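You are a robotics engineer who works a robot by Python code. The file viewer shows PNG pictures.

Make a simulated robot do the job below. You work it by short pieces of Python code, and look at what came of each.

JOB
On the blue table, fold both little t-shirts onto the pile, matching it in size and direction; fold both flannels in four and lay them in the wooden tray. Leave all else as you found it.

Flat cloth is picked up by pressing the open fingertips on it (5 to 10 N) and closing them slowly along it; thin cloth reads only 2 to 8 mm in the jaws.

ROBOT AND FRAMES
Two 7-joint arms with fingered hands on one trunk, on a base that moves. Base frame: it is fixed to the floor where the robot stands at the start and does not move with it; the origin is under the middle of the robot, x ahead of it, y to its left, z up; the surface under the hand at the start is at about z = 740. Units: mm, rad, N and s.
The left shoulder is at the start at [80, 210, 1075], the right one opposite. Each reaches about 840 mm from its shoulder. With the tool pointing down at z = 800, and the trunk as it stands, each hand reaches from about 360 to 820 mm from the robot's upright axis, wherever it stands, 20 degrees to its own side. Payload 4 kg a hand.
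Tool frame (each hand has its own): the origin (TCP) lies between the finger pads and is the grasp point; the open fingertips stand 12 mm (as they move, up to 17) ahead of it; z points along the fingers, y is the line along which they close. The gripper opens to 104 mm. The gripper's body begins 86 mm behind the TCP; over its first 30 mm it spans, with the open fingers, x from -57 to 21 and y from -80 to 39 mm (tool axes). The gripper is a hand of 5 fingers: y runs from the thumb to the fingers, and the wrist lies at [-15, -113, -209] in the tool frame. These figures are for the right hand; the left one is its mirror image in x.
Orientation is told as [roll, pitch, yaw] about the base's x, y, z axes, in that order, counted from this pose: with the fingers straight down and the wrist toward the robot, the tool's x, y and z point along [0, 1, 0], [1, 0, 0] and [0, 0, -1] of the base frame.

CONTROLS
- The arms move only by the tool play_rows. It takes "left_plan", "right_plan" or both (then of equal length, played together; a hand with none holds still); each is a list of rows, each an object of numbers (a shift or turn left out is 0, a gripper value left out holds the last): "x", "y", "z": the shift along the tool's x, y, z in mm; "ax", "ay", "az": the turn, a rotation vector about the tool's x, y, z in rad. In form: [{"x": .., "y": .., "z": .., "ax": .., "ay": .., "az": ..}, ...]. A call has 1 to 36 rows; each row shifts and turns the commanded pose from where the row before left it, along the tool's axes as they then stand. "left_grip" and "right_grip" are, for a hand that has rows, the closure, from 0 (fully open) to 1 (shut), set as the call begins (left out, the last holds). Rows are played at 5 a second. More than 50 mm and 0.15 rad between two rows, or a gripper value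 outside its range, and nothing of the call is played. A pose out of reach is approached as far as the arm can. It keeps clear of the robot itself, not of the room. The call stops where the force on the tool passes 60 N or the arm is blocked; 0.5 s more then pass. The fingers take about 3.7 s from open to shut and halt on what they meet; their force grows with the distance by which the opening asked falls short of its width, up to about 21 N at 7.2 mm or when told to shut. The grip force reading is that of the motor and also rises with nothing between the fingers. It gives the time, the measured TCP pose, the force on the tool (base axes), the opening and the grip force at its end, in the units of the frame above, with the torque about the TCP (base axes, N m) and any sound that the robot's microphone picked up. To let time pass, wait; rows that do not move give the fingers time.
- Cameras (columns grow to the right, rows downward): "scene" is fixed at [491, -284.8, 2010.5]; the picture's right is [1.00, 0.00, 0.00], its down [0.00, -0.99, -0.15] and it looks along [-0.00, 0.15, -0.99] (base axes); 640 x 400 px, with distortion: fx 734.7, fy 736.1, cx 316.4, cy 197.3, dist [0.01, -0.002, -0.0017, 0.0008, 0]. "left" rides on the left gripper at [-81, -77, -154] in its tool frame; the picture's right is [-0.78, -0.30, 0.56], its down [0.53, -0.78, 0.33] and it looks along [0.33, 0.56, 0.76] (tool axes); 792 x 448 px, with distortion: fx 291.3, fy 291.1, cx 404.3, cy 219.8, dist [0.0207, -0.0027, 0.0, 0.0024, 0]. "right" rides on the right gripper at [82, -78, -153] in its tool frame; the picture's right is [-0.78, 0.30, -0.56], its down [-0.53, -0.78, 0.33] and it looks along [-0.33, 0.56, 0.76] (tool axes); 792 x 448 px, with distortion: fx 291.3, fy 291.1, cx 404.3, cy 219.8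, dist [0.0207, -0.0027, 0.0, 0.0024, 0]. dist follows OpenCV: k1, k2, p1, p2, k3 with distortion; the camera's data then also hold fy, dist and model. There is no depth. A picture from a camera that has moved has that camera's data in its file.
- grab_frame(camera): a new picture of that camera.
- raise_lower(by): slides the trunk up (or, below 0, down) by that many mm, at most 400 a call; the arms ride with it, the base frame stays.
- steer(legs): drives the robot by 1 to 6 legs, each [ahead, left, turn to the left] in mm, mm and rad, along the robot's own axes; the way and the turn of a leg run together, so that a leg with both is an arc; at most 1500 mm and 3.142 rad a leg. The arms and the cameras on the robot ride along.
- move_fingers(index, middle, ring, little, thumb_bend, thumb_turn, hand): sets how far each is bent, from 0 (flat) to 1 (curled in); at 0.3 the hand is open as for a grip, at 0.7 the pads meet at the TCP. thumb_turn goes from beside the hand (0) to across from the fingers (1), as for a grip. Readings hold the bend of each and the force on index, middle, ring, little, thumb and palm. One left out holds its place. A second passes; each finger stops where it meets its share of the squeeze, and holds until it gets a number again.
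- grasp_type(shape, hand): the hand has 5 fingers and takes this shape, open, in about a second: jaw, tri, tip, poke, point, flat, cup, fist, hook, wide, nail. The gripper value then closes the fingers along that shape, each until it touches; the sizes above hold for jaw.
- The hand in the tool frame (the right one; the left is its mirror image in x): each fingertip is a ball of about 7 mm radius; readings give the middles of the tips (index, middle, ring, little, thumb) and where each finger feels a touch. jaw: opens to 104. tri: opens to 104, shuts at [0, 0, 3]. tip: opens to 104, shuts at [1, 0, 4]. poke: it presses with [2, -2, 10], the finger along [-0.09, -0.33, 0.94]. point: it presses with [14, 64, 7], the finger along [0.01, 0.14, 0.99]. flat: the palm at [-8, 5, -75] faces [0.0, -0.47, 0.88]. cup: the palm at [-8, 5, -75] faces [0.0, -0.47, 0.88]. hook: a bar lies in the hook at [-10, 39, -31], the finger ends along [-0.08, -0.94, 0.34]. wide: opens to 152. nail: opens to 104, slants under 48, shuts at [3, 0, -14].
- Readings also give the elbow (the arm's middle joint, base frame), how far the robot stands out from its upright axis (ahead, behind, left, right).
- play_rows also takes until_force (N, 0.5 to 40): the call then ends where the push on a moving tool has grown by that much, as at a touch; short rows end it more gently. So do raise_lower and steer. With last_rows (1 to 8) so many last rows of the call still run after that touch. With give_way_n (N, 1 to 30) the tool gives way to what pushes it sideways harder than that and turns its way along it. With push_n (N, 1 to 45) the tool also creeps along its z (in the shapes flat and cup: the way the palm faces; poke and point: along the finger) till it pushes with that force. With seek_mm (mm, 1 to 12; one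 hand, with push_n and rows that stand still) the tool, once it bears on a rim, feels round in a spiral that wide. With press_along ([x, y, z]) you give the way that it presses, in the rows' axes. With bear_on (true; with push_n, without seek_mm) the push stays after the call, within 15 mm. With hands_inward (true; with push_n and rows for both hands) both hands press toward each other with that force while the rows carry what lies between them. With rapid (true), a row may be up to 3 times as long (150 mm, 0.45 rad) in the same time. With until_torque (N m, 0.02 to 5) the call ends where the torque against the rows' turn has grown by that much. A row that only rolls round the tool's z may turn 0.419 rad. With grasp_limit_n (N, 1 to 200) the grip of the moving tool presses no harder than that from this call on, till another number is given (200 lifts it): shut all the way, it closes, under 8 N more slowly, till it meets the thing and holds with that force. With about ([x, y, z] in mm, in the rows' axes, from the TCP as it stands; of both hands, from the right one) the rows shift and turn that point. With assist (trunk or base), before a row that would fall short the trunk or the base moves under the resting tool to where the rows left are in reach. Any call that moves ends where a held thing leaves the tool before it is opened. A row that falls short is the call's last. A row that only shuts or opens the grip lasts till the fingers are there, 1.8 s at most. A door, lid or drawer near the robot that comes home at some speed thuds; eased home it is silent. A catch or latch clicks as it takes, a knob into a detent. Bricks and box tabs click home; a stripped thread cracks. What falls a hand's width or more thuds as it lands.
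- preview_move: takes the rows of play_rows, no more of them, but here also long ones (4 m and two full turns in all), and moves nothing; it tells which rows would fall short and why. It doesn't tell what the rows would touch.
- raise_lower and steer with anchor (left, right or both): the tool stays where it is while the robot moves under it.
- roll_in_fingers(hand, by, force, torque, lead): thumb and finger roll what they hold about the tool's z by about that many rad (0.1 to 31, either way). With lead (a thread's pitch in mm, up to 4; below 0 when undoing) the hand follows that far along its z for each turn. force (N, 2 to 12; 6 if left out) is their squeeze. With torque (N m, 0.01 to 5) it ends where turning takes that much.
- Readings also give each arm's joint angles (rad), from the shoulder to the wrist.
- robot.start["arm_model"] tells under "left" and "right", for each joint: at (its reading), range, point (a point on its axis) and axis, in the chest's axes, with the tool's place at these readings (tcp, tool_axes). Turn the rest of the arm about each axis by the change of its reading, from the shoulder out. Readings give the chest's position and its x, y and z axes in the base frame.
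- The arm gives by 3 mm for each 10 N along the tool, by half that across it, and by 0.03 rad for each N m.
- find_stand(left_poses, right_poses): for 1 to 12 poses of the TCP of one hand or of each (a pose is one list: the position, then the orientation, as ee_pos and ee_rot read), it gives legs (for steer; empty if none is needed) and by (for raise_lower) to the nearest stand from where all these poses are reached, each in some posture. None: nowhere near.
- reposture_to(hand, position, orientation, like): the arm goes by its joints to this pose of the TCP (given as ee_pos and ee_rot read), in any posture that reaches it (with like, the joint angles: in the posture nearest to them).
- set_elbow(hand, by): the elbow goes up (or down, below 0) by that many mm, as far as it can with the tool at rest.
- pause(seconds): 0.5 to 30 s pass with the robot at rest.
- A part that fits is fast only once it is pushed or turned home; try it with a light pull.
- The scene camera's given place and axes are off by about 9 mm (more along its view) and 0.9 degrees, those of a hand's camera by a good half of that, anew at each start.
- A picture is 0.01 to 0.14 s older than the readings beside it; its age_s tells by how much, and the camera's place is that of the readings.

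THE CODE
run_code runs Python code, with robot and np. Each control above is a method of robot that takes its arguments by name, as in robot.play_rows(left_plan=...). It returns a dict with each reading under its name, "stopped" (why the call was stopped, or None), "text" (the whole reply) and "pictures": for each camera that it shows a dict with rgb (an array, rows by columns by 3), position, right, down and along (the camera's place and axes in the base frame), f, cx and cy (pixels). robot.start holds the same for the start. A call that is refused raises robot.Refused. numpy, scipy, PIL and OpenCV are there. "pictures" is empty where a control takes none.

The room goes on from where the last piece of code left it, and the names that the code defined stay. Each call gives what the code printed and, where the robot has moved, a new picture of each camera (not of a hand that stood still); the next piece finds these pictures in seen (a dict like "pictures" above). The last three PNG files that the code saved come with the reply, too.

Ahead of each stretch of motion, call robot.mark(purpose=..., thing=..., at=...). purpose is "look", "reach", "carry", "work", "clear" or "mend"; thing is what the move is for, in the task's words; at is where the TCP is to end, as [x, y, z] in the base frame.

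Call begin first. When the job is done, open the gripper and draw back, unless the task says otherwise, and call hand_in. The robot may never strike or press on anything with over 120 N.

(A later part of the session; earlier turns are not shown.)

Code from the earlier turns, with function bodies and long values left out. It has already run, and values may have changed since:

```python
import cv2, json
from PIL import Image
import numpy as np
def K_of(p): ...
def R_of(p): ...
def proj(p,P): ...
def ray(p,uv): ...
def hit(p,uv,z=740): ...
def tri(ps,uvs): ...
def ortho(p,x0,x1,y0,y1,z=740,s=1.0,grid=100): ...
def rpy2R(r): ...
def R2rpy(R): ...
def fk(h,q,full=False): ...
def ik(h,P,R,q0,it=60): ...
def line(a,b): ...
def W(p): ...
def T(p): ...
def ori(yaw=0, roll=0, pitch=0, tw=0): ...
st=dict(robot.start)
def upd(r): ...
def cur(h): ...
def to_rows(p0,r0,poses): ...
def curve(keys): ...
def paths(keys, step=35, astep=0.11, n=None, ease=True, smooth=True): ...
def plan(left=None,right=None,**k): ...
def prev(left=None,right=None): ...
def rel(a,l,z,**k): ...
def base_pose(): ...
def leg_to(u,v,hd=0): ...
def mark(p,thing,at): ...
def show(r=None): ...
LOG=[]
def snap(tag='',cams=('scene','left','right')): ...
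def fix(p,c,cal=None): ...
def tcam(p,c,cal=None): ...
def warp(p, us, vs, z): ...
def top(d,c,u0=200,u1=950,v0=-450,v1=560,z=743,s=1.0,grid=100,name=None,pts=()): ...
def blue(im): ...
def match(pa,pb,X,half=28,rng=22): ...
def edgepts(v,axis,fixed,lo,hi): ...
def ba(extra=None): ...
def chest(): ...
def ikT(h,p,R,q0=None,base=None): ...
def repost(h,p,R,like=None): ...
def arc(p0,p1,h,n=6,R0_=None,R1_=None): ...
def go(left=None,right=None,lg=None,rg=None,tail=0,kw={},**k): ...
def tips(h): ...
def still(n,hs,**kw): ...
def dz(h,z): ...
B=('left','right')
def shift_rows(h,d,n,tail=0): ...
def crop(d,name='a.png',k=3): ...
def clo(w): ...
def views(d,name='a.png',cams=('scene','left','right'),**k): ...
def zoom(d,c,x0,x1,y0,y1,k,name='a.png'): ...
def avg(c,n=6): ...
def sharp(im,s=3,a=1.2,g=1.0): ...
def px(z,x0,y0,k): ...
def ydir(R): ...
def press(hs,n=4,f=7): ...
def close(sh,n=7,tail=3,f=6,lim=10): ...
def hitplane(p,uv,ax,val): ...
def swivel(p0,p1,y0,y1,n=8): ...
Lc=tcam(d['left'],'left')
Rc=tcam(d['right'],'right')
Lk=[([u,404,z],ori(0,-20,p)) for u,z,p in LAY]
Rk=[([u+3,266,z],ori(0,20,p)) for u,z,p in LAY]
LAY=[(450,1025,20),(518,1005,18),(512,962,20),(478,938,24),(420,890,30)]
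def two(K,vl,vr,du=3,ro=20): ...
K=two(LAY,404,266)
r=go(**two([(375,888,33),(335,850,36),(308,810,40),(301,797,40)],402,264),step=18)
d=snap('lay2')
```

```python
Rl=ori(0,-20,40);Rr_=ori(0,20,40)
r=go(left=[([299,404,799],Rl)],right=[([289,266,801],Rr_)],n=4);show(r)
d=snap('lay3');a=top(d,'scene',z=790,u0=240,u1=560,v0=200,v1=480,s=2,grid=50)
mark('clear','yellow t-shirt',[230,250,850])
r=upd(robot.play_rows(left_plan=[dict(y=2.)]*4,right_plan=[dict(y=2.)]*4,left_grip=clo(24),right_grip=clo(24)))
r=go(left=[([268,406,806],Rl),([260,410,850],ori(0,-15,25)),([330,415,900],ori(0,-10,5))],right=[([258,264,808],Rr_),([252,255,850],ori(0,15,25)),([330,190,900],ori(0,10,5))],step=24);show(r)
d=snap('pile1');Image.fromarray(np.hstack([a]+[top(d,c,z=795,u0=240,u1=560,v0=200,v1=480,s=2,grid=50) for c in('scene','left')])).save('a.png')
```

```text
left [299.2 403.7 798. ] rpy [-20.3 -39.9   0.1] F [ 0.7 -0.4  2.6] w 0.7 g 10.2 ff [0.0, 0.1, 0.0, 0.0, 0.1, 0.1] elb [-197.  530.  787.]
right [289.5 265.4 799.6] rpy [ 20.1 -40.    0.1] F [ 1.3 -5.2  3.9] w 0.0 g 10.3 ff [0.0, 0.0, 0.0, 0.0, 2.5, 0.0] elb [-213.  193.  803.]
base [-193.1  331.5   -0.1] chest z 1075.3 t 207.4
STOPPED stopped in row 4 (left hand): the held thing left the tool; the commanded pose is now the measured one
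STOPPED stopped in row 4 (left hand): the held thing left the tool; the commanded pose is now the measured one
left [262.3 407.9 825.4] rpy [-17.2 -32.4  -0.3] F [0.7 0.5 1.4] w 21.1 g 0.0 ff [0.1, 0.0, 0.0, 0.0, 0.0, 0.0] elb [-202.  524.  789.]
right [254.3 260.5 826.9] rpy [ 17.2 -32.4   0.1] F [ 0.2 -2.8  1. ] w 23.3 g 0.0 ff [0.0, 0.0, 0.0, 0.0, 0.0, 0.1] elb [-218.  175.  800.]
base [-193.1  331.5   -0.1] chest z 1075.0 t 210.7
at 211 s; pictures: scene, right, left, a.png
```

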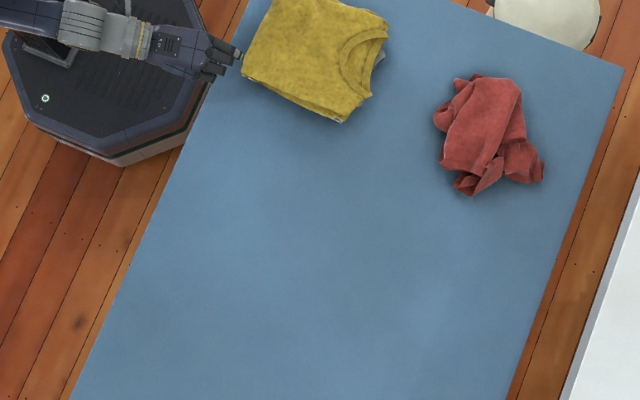

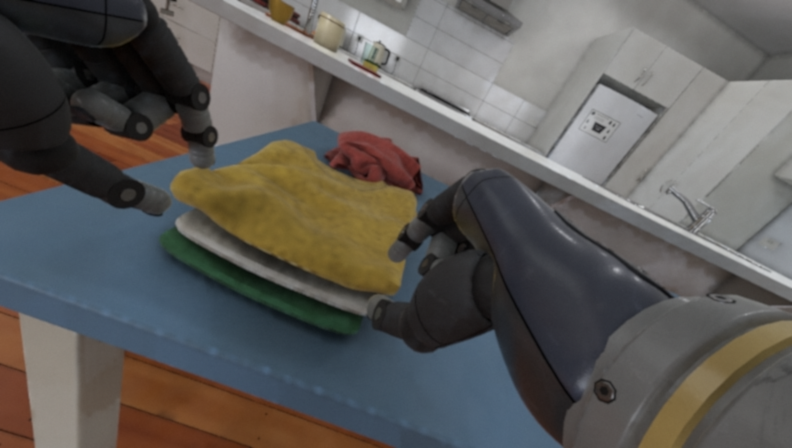

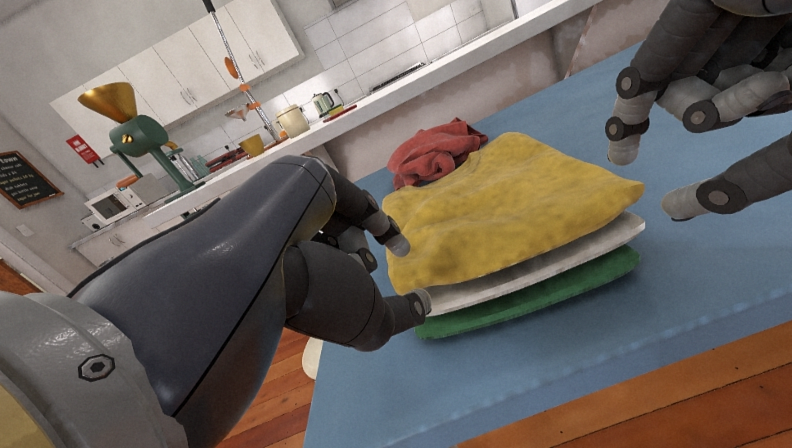

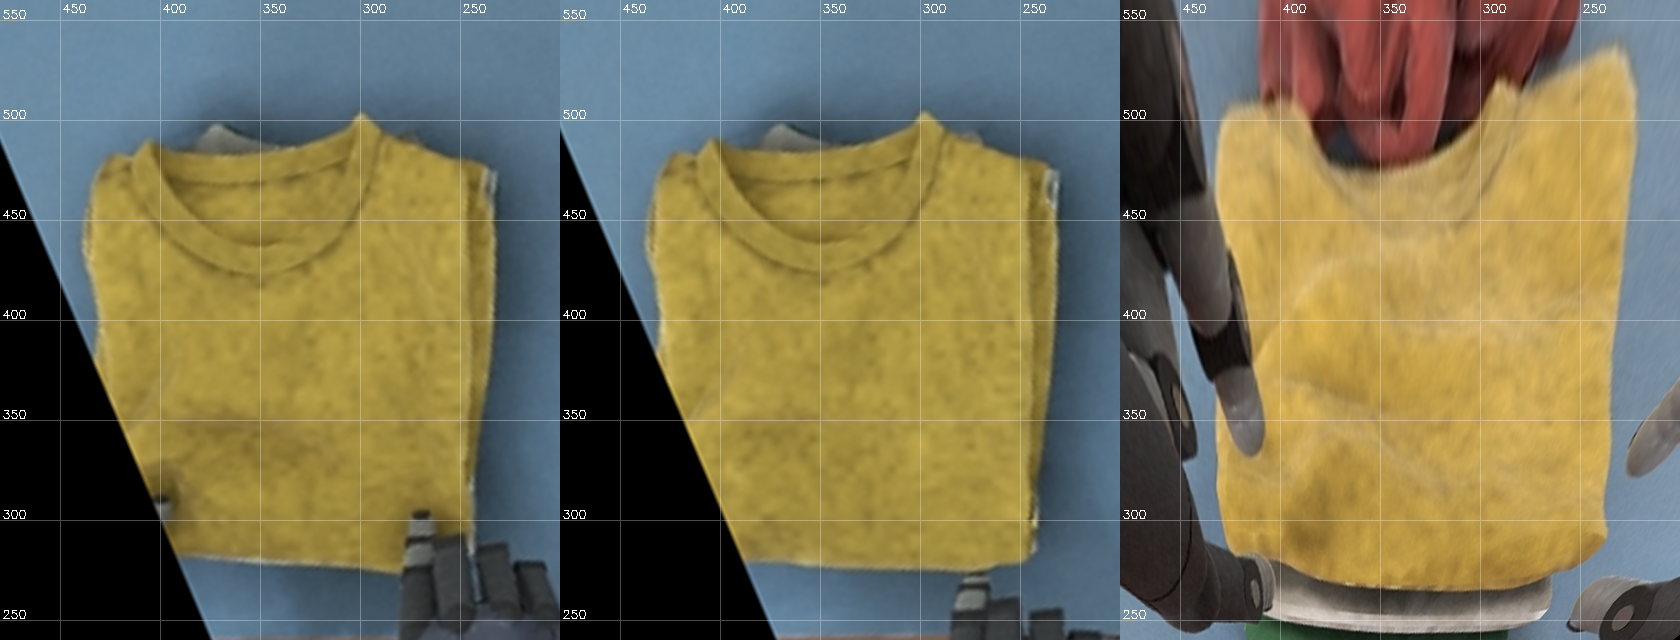

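```python
d['scene']=avg('scene',10)
def enh(im,g=1.5,s=5,a=1.0):
    f=im.astype(np.float32);r=f[...,0]*0.6+f[...,1]*.2+f[...,2]*.2
    return sharp(im,s,a,g)
A=enh(top(d,'scene',z=770,u0=590,u1=860,v0=180,v1=460,s=3.4,grid=0),1.3,8)
tags={l['tag']:l for l in LOG}
Bm=enh(zoom(tags['start'],'left',365,505,65,200,6.8,None),1.3,8)
Image.fromarray(np.hstack([A[:918],Bm[:918]])).save('a.png')
C=enh(zoom(tags['sw0'],'left',345,525,150,390,3.8,None),1.2);D=enh(zoom(tags['lay1'],'left',385,535,150,265,3.9,None),1.3);E=enh(zoom(tags['pinch2'],'left',0,150,50,168,3.9,None),1.3)
h=C.shape[0];DE=np.vstack([D,E]);DE=cv2.resize(DE,(DE.shape[1],h))
Image.fromarray(np.hstack([C,DE])).save('b.png')
```

```text
at 211 s; pictures: a.png, b.png
```

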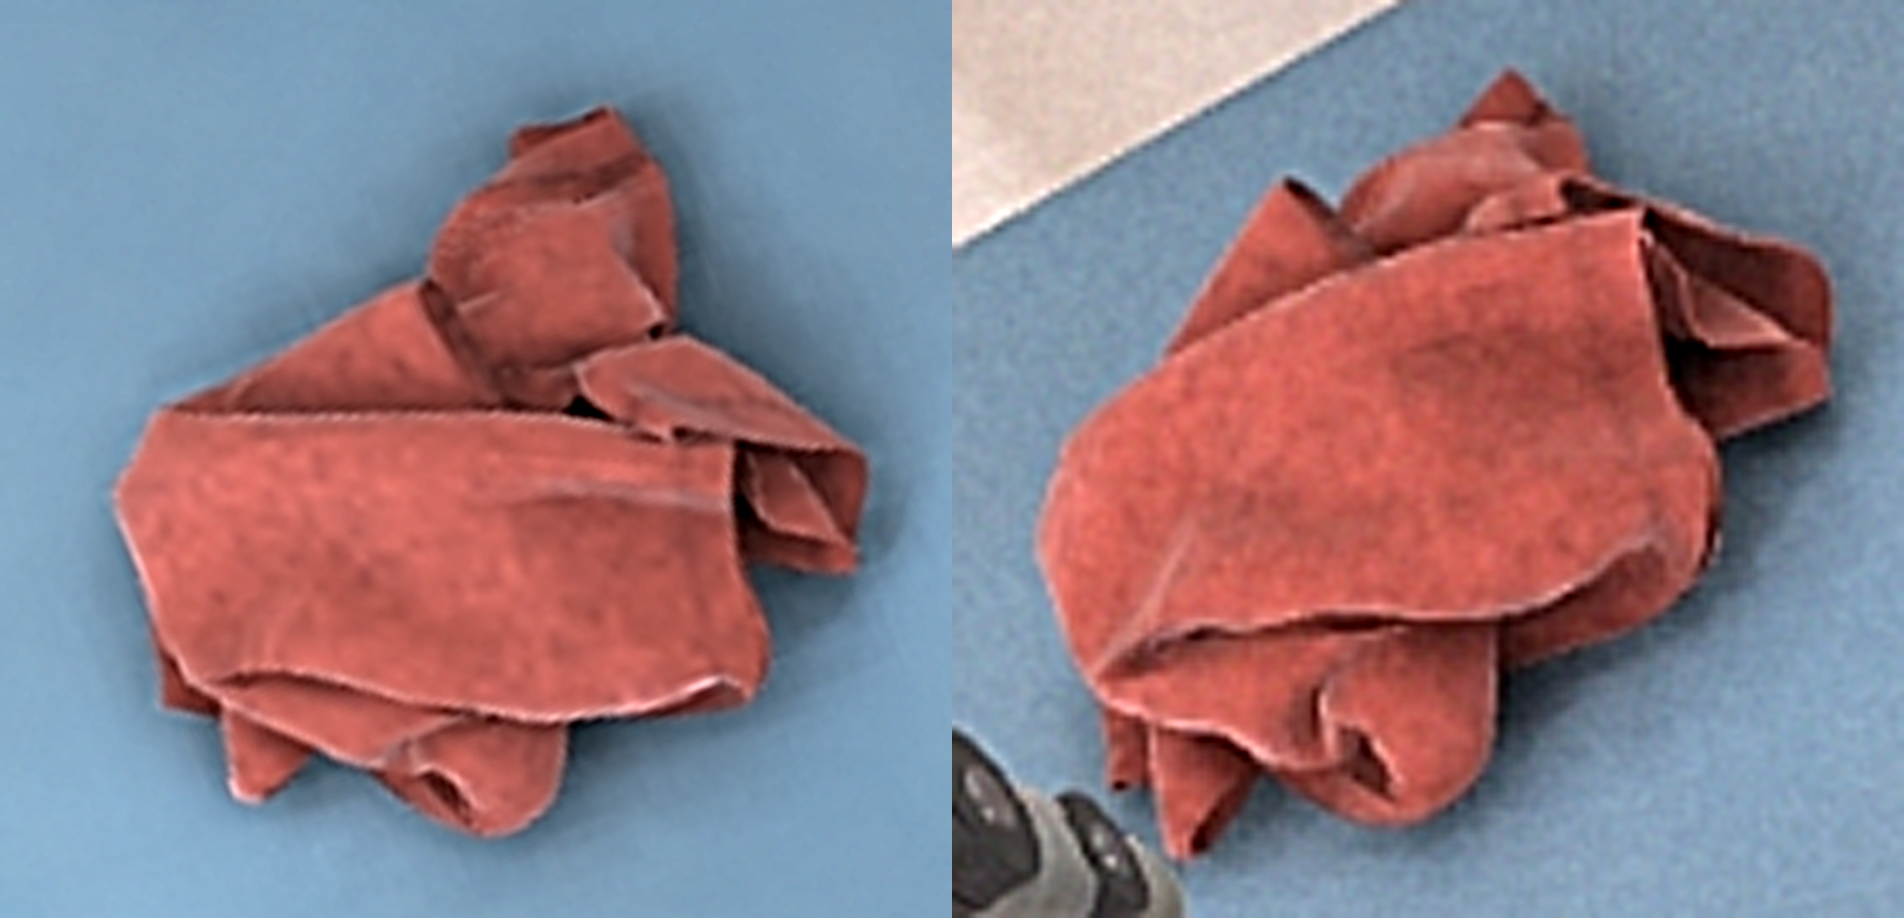

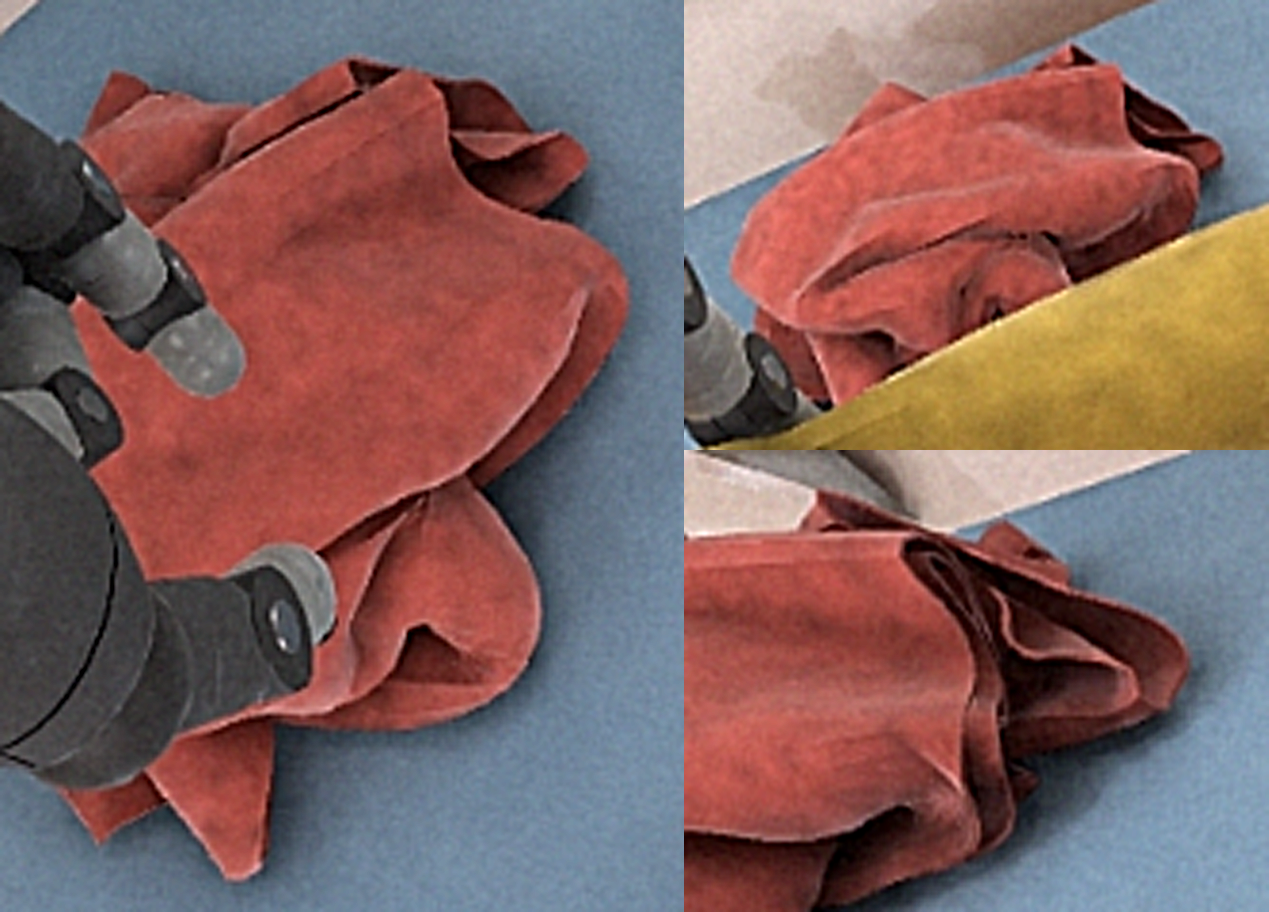

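```python
mark('reach','red t-shirt',[690,170,850])
r=go(left=[([275,412,865],ori(0,-12,18)),([370,500,900],ori(-10,-5,0))],right=[([270,250,865],ori(5,12,18)),([400,250,885],ori(25,5,0))],lg=clo(56),rg=clo(56),step=38)
r=upd(robot.steer(legs=[leg_to(-10,120)]));show(r)
r=go(left=[([690,350,885],ori(-25,0,0))],right=[([680,130,840],ori(55,0,5))],step=35);show(r)
d=snap('red0')
```

```text
left [553.1 287.4 899.9] rpy [ -4.9   0.1 -10. ] F [-0.7 -0.9  1. ] w 58.1 g 0.0 ff [0.0, 0.0, 0.0, 0.0, 0.0, 0.0] elb [276. 395. 866.]
right [583.2  37.4 885.2] rpy [ 5.1  0.  25.1] F [ 0.  -1.6  2.1] w 57.7 g 0.0 ff [0.0, 0.1, 0.0, 0.1, 0.1, 0.1] elb [ 305. -186.  907.]
base [ -6.8 113.    0.2] chest z 1074.7 t 215.3
left [689.6 350.8 885.5] rpy [ -0.1   0.1 -25. ] F [0.  1.  2.2] w 58.1 g 0.0 ff [0.1, 0.1, 0.0, 0.0, 0.0, 0.1] elb [329. 410. 946.]
right [680.  131.  840.7] rpy [ 0.1 -5.  54.9] F [-0.9 -3.5  1. ] w 57.7 g 0.1 ff [0.0, 0.0, 0.0, 0.1, 0.1, 0.1] elb [ 350. -108.  961.]
base [ -6.9 113.    0.2] chest z 1074.8 t 217.3
at 217 s; pictures: scene, right, left
```

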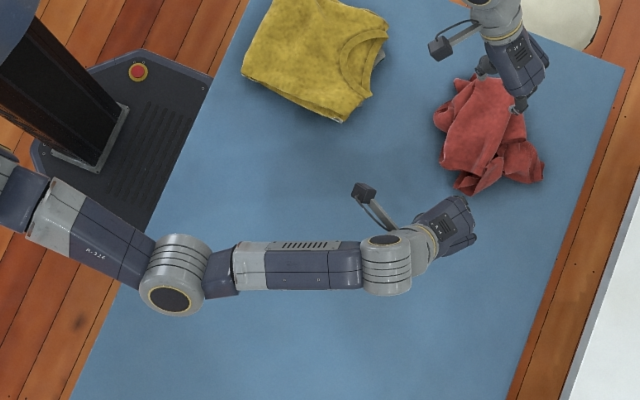

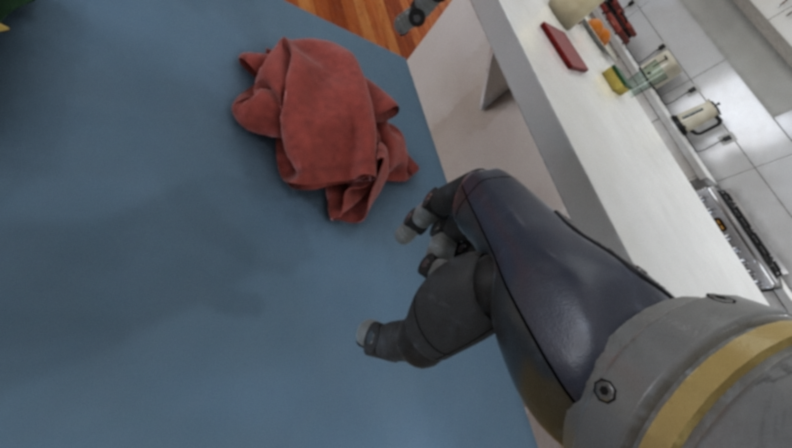

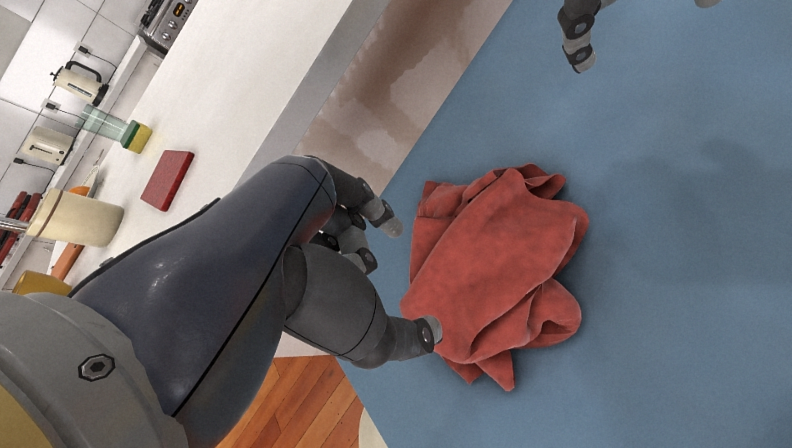

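```python
for c in('left','right'): d[c]=avg(c,8)
A=enh(zoom(d,'right',220,430,25,235,4.5,None),1.6,6,1.3);Bm=enh(zoom(d,'left',385,610,150,400,3.78,None),1.25,5)
Image.fromarray(np.hstack([A[:944],Bm[:944]])).save('a.png')
```

```text
at 217 s; pictures: a.png
```

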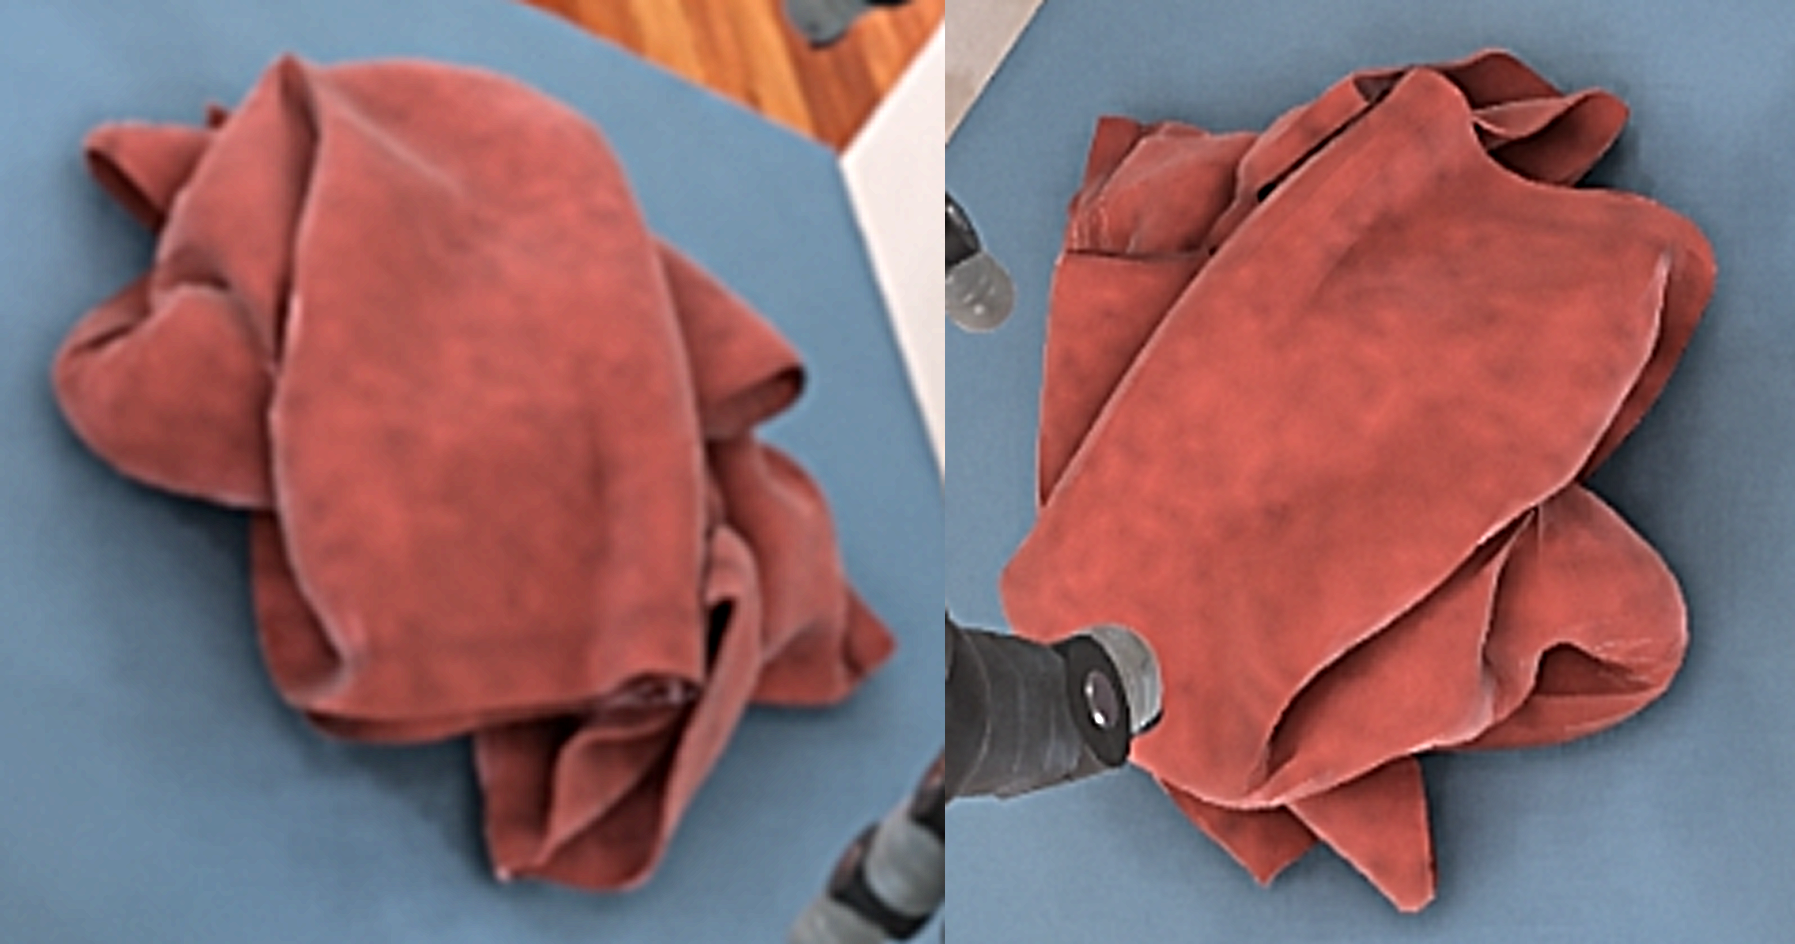

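```python
Lc=tcam(d['left'],'left');Rc=tcam(d['right'],'right');Sc=tcam(d['scene'],'scene')
def sp(x,y): return proj(Sc,[860-y/3.4,460-x/3.4,770])[0]
for n,a,b,s in[('corner',(502,878),(1627,103),(855,570)),('outer loop',(645,880),(1500,50),(866,455)),('inner',(565,745),(1478,122),(755,490)),('panel far',(697,680),(1415,70),(730,445)),('panel near',(325,700),(1712,255),(750,690)),('far tip',(893,645),(1100,118),(608,107)),('flap',(805,372),(1062,258),(420,283)),('fold',(725,595),(1360,78),(680,340))]:
    X,e=tri([Rc,Lc,Sc],[px(a,220,25,4.5),px((b[0]-945,b[1]),385,150,3.78),sp(*s)]);print(n,X.round(),np.round(e,1))
```

```text
corner [694. 212. 752.] [1.7 1.4 0.5]
outer loop [729. 211. 752.] [1.2 1.7 0.7]
inner [713. 238. 766.] [6.7 4.6 1.9]
panel far [725. 239. 795.] [1.4 0.9 0.8]
panel near [655. 241. 768.] [2.7 0.9 1.4]
far tip [829. 284. 759.] [1.3 1.5 1.1]
flap [769. 324. 809.] [1.2 1.5 0.8]
fold [741. 253. 799.] [10.7 11.3  8.6]
at 217 s; pictures: none, as the robot has not moved
```

```python
Rr_=ori(8,10)
mark('reach','red t-shirt',[702,220,752])
r=go(right=[([698,200,810],ori(22,8)),([702,219,780],Rr_),([702,220,753.5],Rr_)],rg=clo(27),step=22)
r=press(['right'],n=3,f=4);print(tips('right')[[0,4]].round())
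d=snap('r1a');a=zoom(d,'right',280,520,160,380,3.5,None)
r=close({'right':0},n=5,f=4,lim=10)
d=snap('r1');Image.fromarray(sharp(np.hstack([a,zoom(d,'right',280,520,160,380,3.5,None)]),5,1,1.4)).save('a.png')
```

```text
[[723. 223. 749.]
 [680. 217. 750.]]
right tips [[706.3, 225.8, 748.9], [693.5, 220.6, 750.1]] w 0.0 g 10.1
at 226 s; pictures: scene, right, a.png
```

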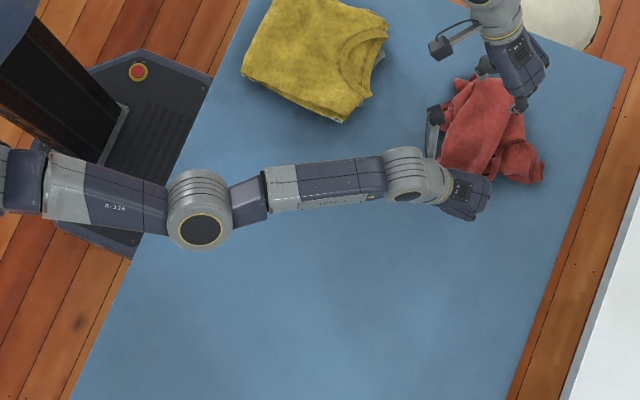

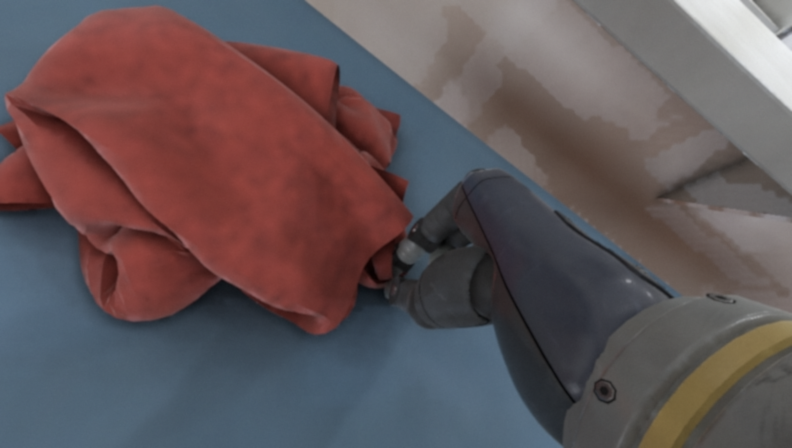

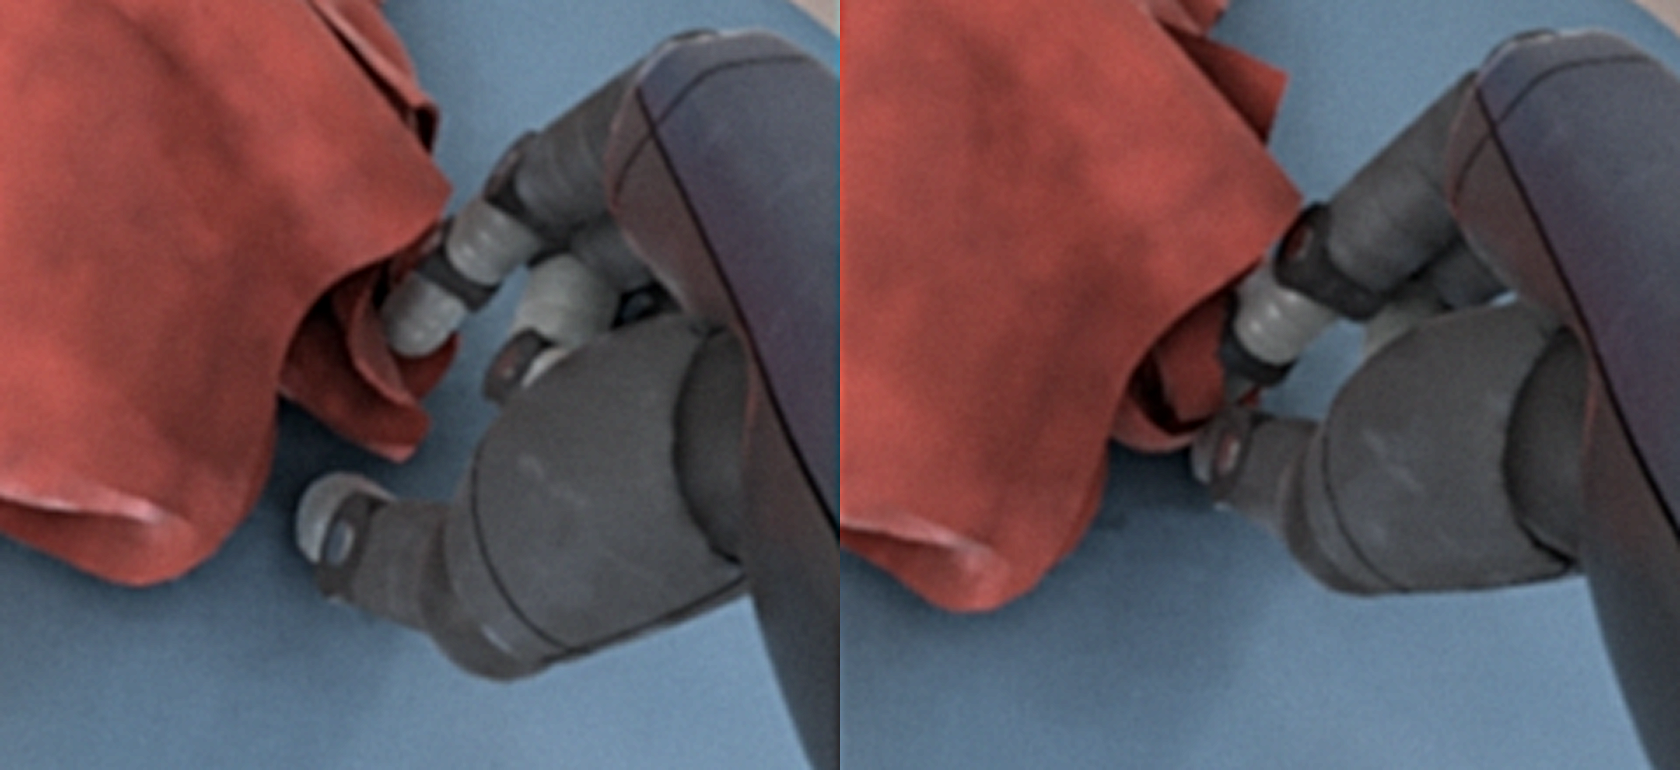

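```python
mark('work','red t-shirt',[620,0,1000])
r=go(right=[([700,205,775],Rr_),([695,175,800],Rr_)],step=18);show(r);print(st['right_fingertips'])
d=snap('r2')
```

```text
left [689.7 351.1 885.3] rpy [ -0.1   0.  -25. ] F [0.6 0.8 1.5] w 58.1 g 0.1 ff [0.0, 0.0, 0.0, 0.0, 0.0, 0.0] elb [329. 410. 946.]
right [695.2 175.  800. ] rpy [ 9.9 -0.4  8. ] F [-0.6 -2.5  0. ] w 0.0 g 4.5 ff [0.0, 0.0, 0.0, 0.1, 0.0, 0.0] elb [346. -67. 953.]
base [ -6.8 112.9   0.2] chest z 1074.8 t 228.8
[[1.5, 3.3, 3.7], [-9.6, -3.1, -55.0], [-25.7, -4.4, -63.7], [-36.3, -5.8, -68.7], [-6.9, -5.7, 1.2]]
at 229 s; pictures: scene, right
```

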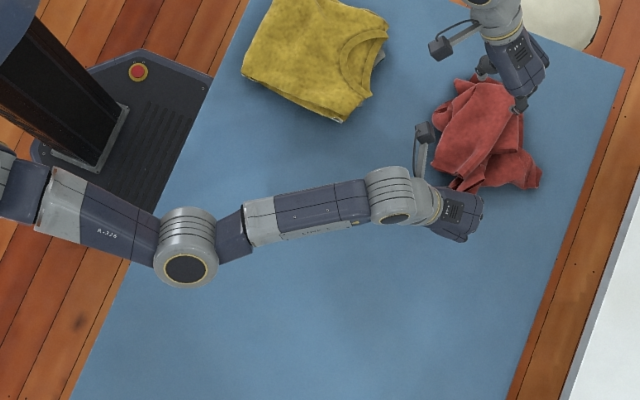

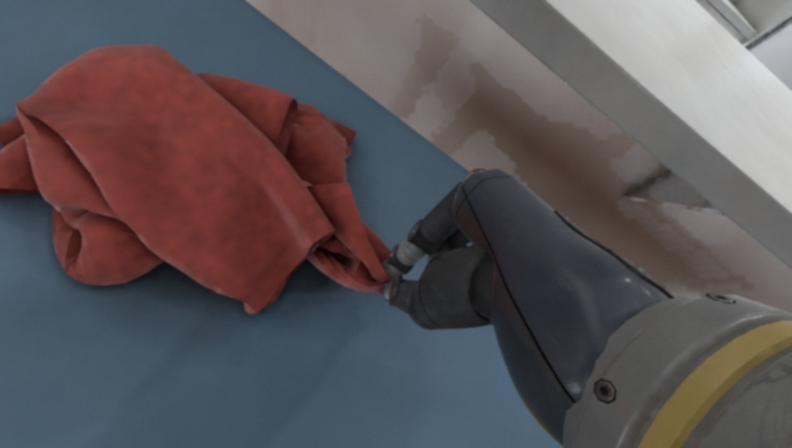

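```python
r=go(left=[([640,370,920],ori(-35,-10)),([560,330,960],ori(-45,-15,10))],right=[([680,120,870],Rr_),([630,10,1000],ori(15,10))],step=22);show(r);print(st['right_fingertips'])
d=snap('r3')
```

```text
left [559.6 329.7 960. ] rpy [-14.6 -10.  -44.8] F [0.6 0.6 1.6] w 58.1 g 0.1 ff [0.0, 0.0, 0.0, 0.0, 0.0, 0.0] elb [299. 442. 917.]
right [630.1   8.6 999.4] rpy [10.3  0.  14.9] F [-0.7 -1.8 -0.4] w 0.0 g 4.9 ff [0.0, 0.1, 0.0, 0.0, 0.1, 0.1] elb [ 347. -186.  995.]
base [ -6.8 112.9   0.2] chest z 1075.0 t 232.4
[[1.5, 3.3, 3.7], [-9.6, -3.1, -55.0], [-25.7, -4.4, -63.7], [-36.3, -5.8, -68.7], [-6.9, -5.7, 1.2]]
at 233 s; pictures: scene, right, left
```

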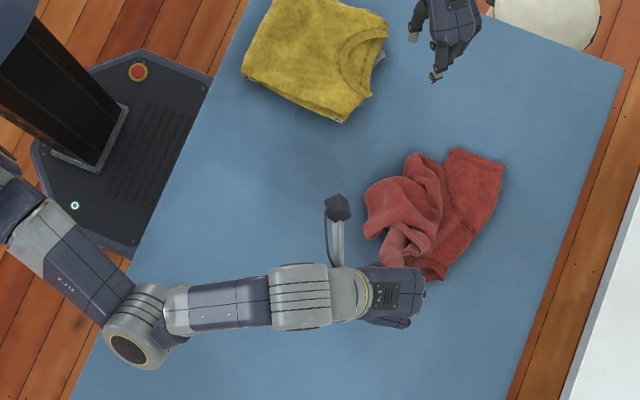

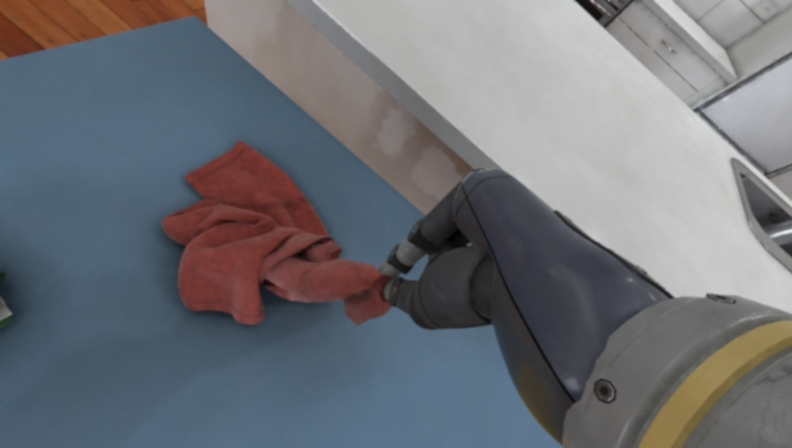

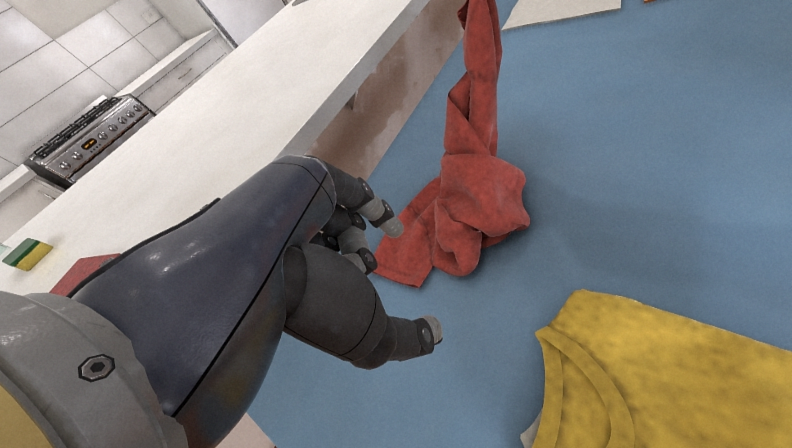

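```python
for c in('left','right','scene'): d[c]=avg(c,6)
A=enh(zoom(d,'right',150,410,130,340,3,None),1.6,4,1.3);Bm=enh(zoom(d,'left',360,550,0,300,3.1,None),1.25,4);C=enh(zoom(d,'scene',350,520,135,295,4.6,None),1.3,5)
H=930;pad=lambda a:np.vstack([a,np.zeros((max(0,H-a.shape[0]),a.shape[1],3),np.uint8)])[:H]
Image.fromarray(np.hstack([pad(A),pad(Bm),pad(C)])).save('a.png')
```

```text
at 233 s; pictures: none, as the robot has not moved
```

View /workdir/runs/start0/a.png

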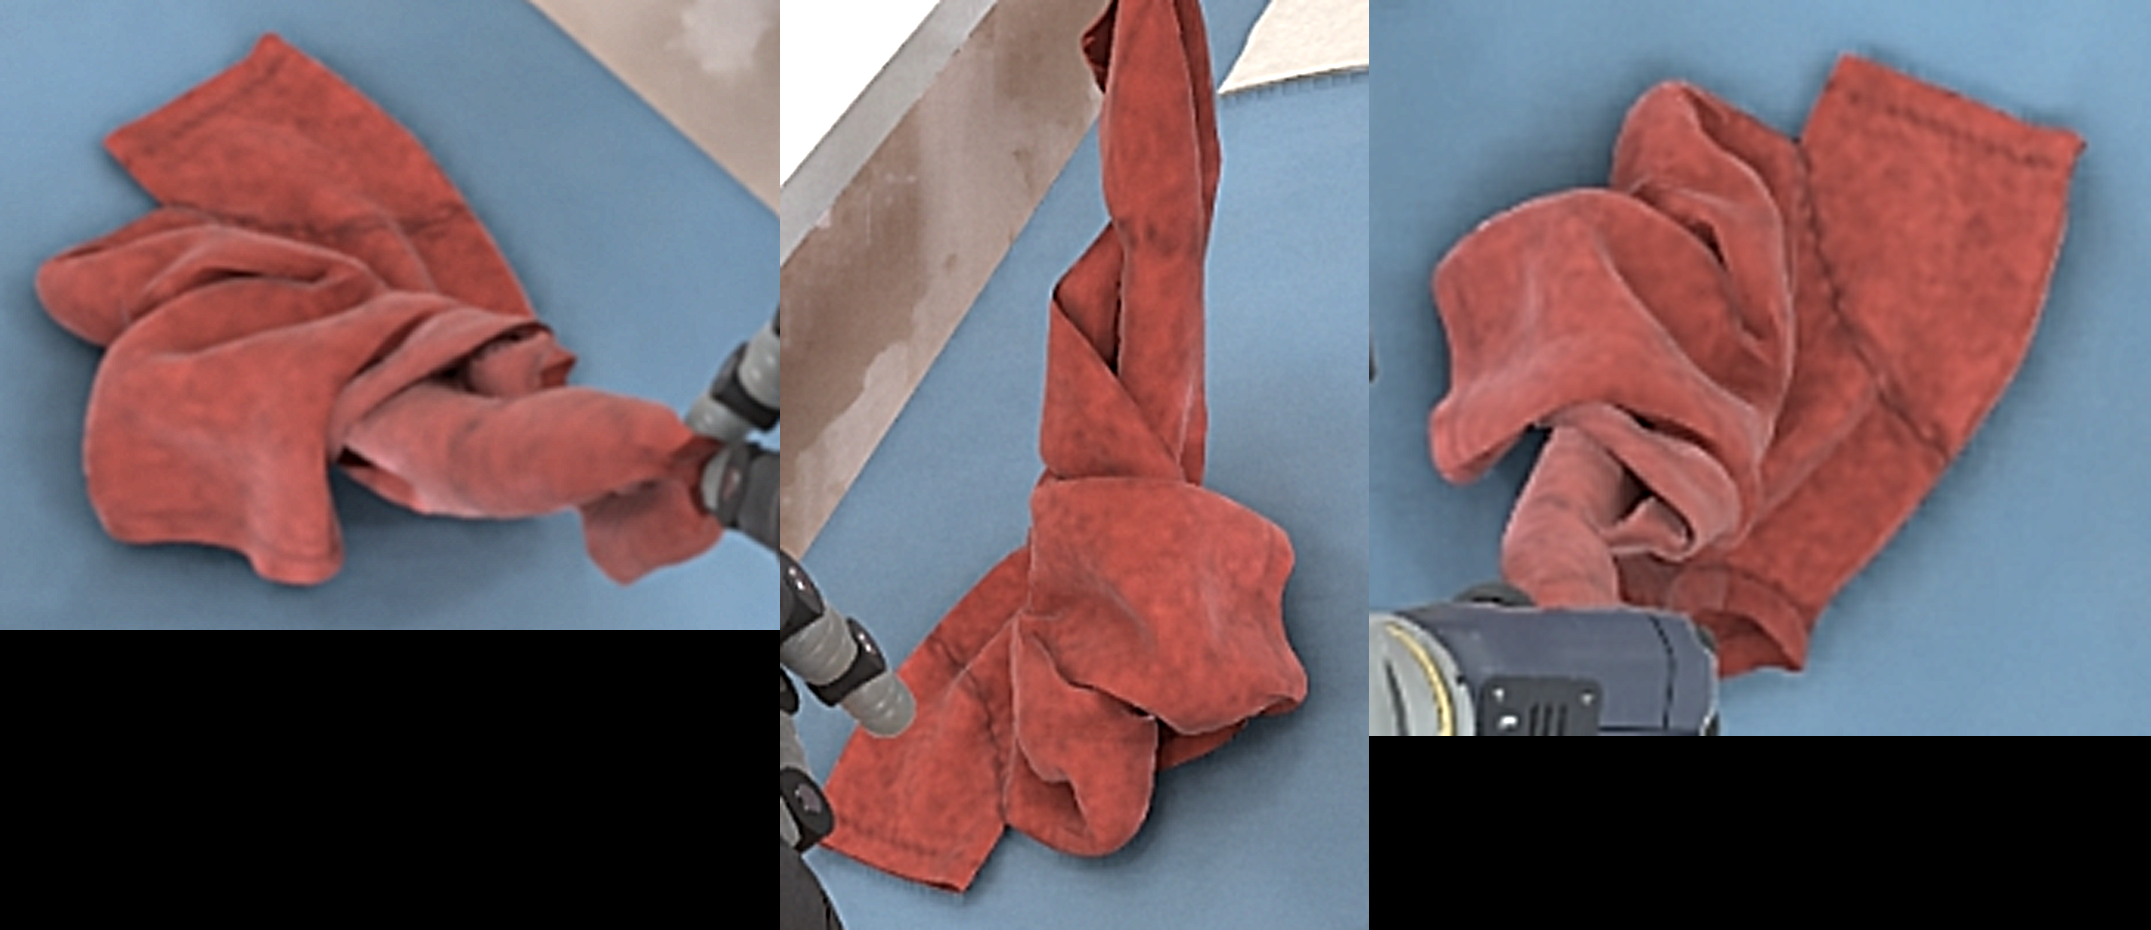

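```python
views(d,z=743,u0=540,u1=860,v0=-40,v1=300,s=2,grid=20,cams=('scene','left'))
Lk=[([740,230,820],ori(-10)),([742,225,753],ori(-10)),([700,260,950],ori(-15)),([560,330,1150],ori(-20,0,20)),([540,330,1230],ori(-20,0,30))]
Rk=[([630,10,1000],ori(15,10))]*2+[([600,-60,1050],ori(15,10)),([560,-140,1150],ori(20,0,20)),([540,-150,1230],ori(20,0,30))]
print(prev(Lk,Rk))
```

```text
every row is in reach
left fingertips at the last pose, as now bent (base frame): [[649.0, 81.0, 1244.0], [611.0, 128.0, 1269.0], [617.0, 144.0, 1274.0], [620.0, 156.0, 1279.0], [603.0, 123.0, 1209.0]]
right fingertips at the last pose, as now bent (base frame): [[451.0, -341.0, 1228.0], [414.0, -350.0, 1277.0], [408.0, -366.0, 1283.0], [404.0, -378.0, 1287.0], [441.0, -349.0, 1225.0]]
at 233 s; pictures: scene, a.png
```

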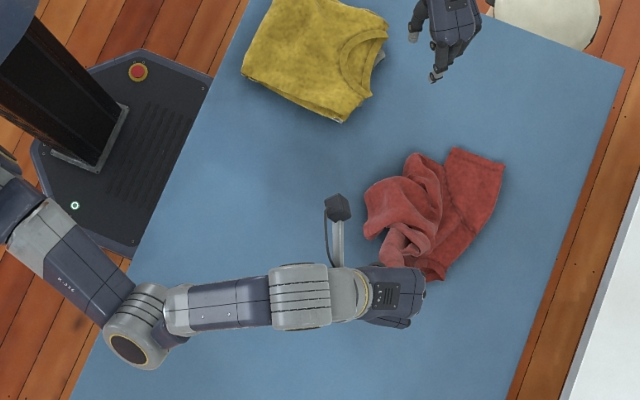

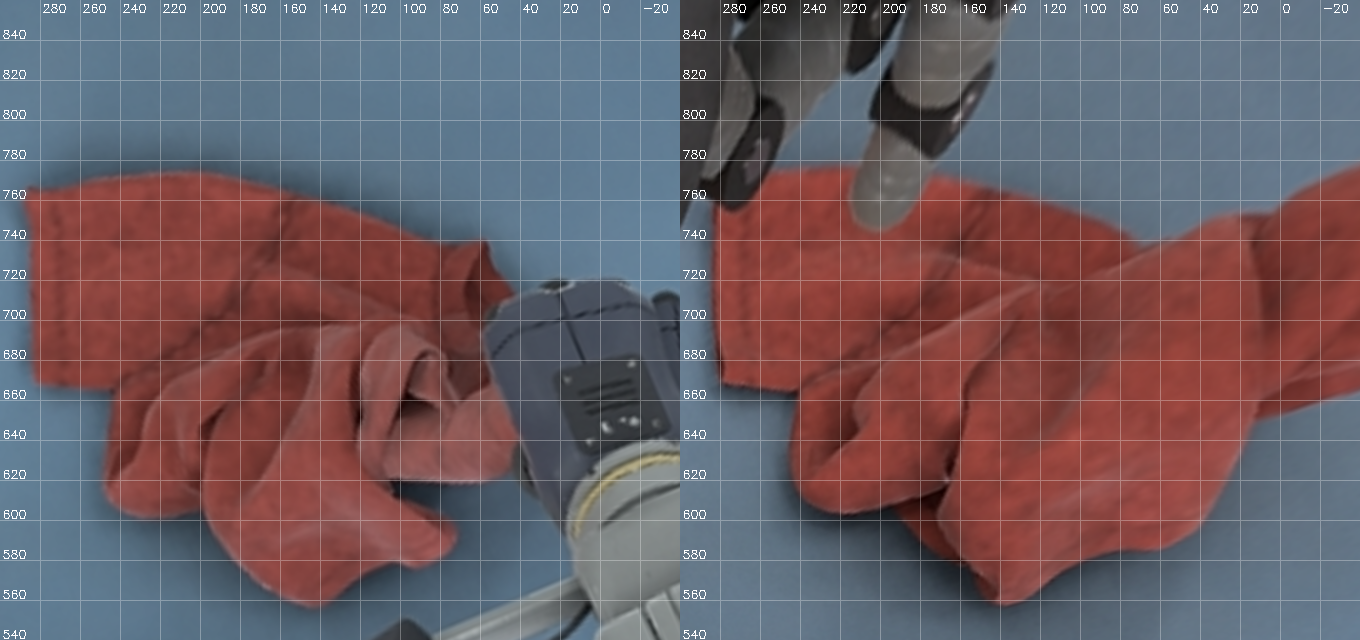

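```python
mark('reach','red t-shirt',[730,268,752])
Rl=ori(-5,-8)
r=go(left=[([690,285,850],ori(-20,-10)),([729,269,785],Rl),([729,268,754],Rl)],lg=clo(52),step=30)
r=press(['left'],n=4,f=6);print(tips('left')[[0,4]].round())
r=close({'left':8},n=8,f=6,lim=8)
d=snap('r4');crop(d)
```

```text
[[761. 262. 748.]
 [694. 268. 747.]]
left tips [[739.5, 263.1, 747.3], [723.3, 265.8, 748.6]] w 0.0 g 8.0
at 242 s; pictures: scene, left, a.png
```

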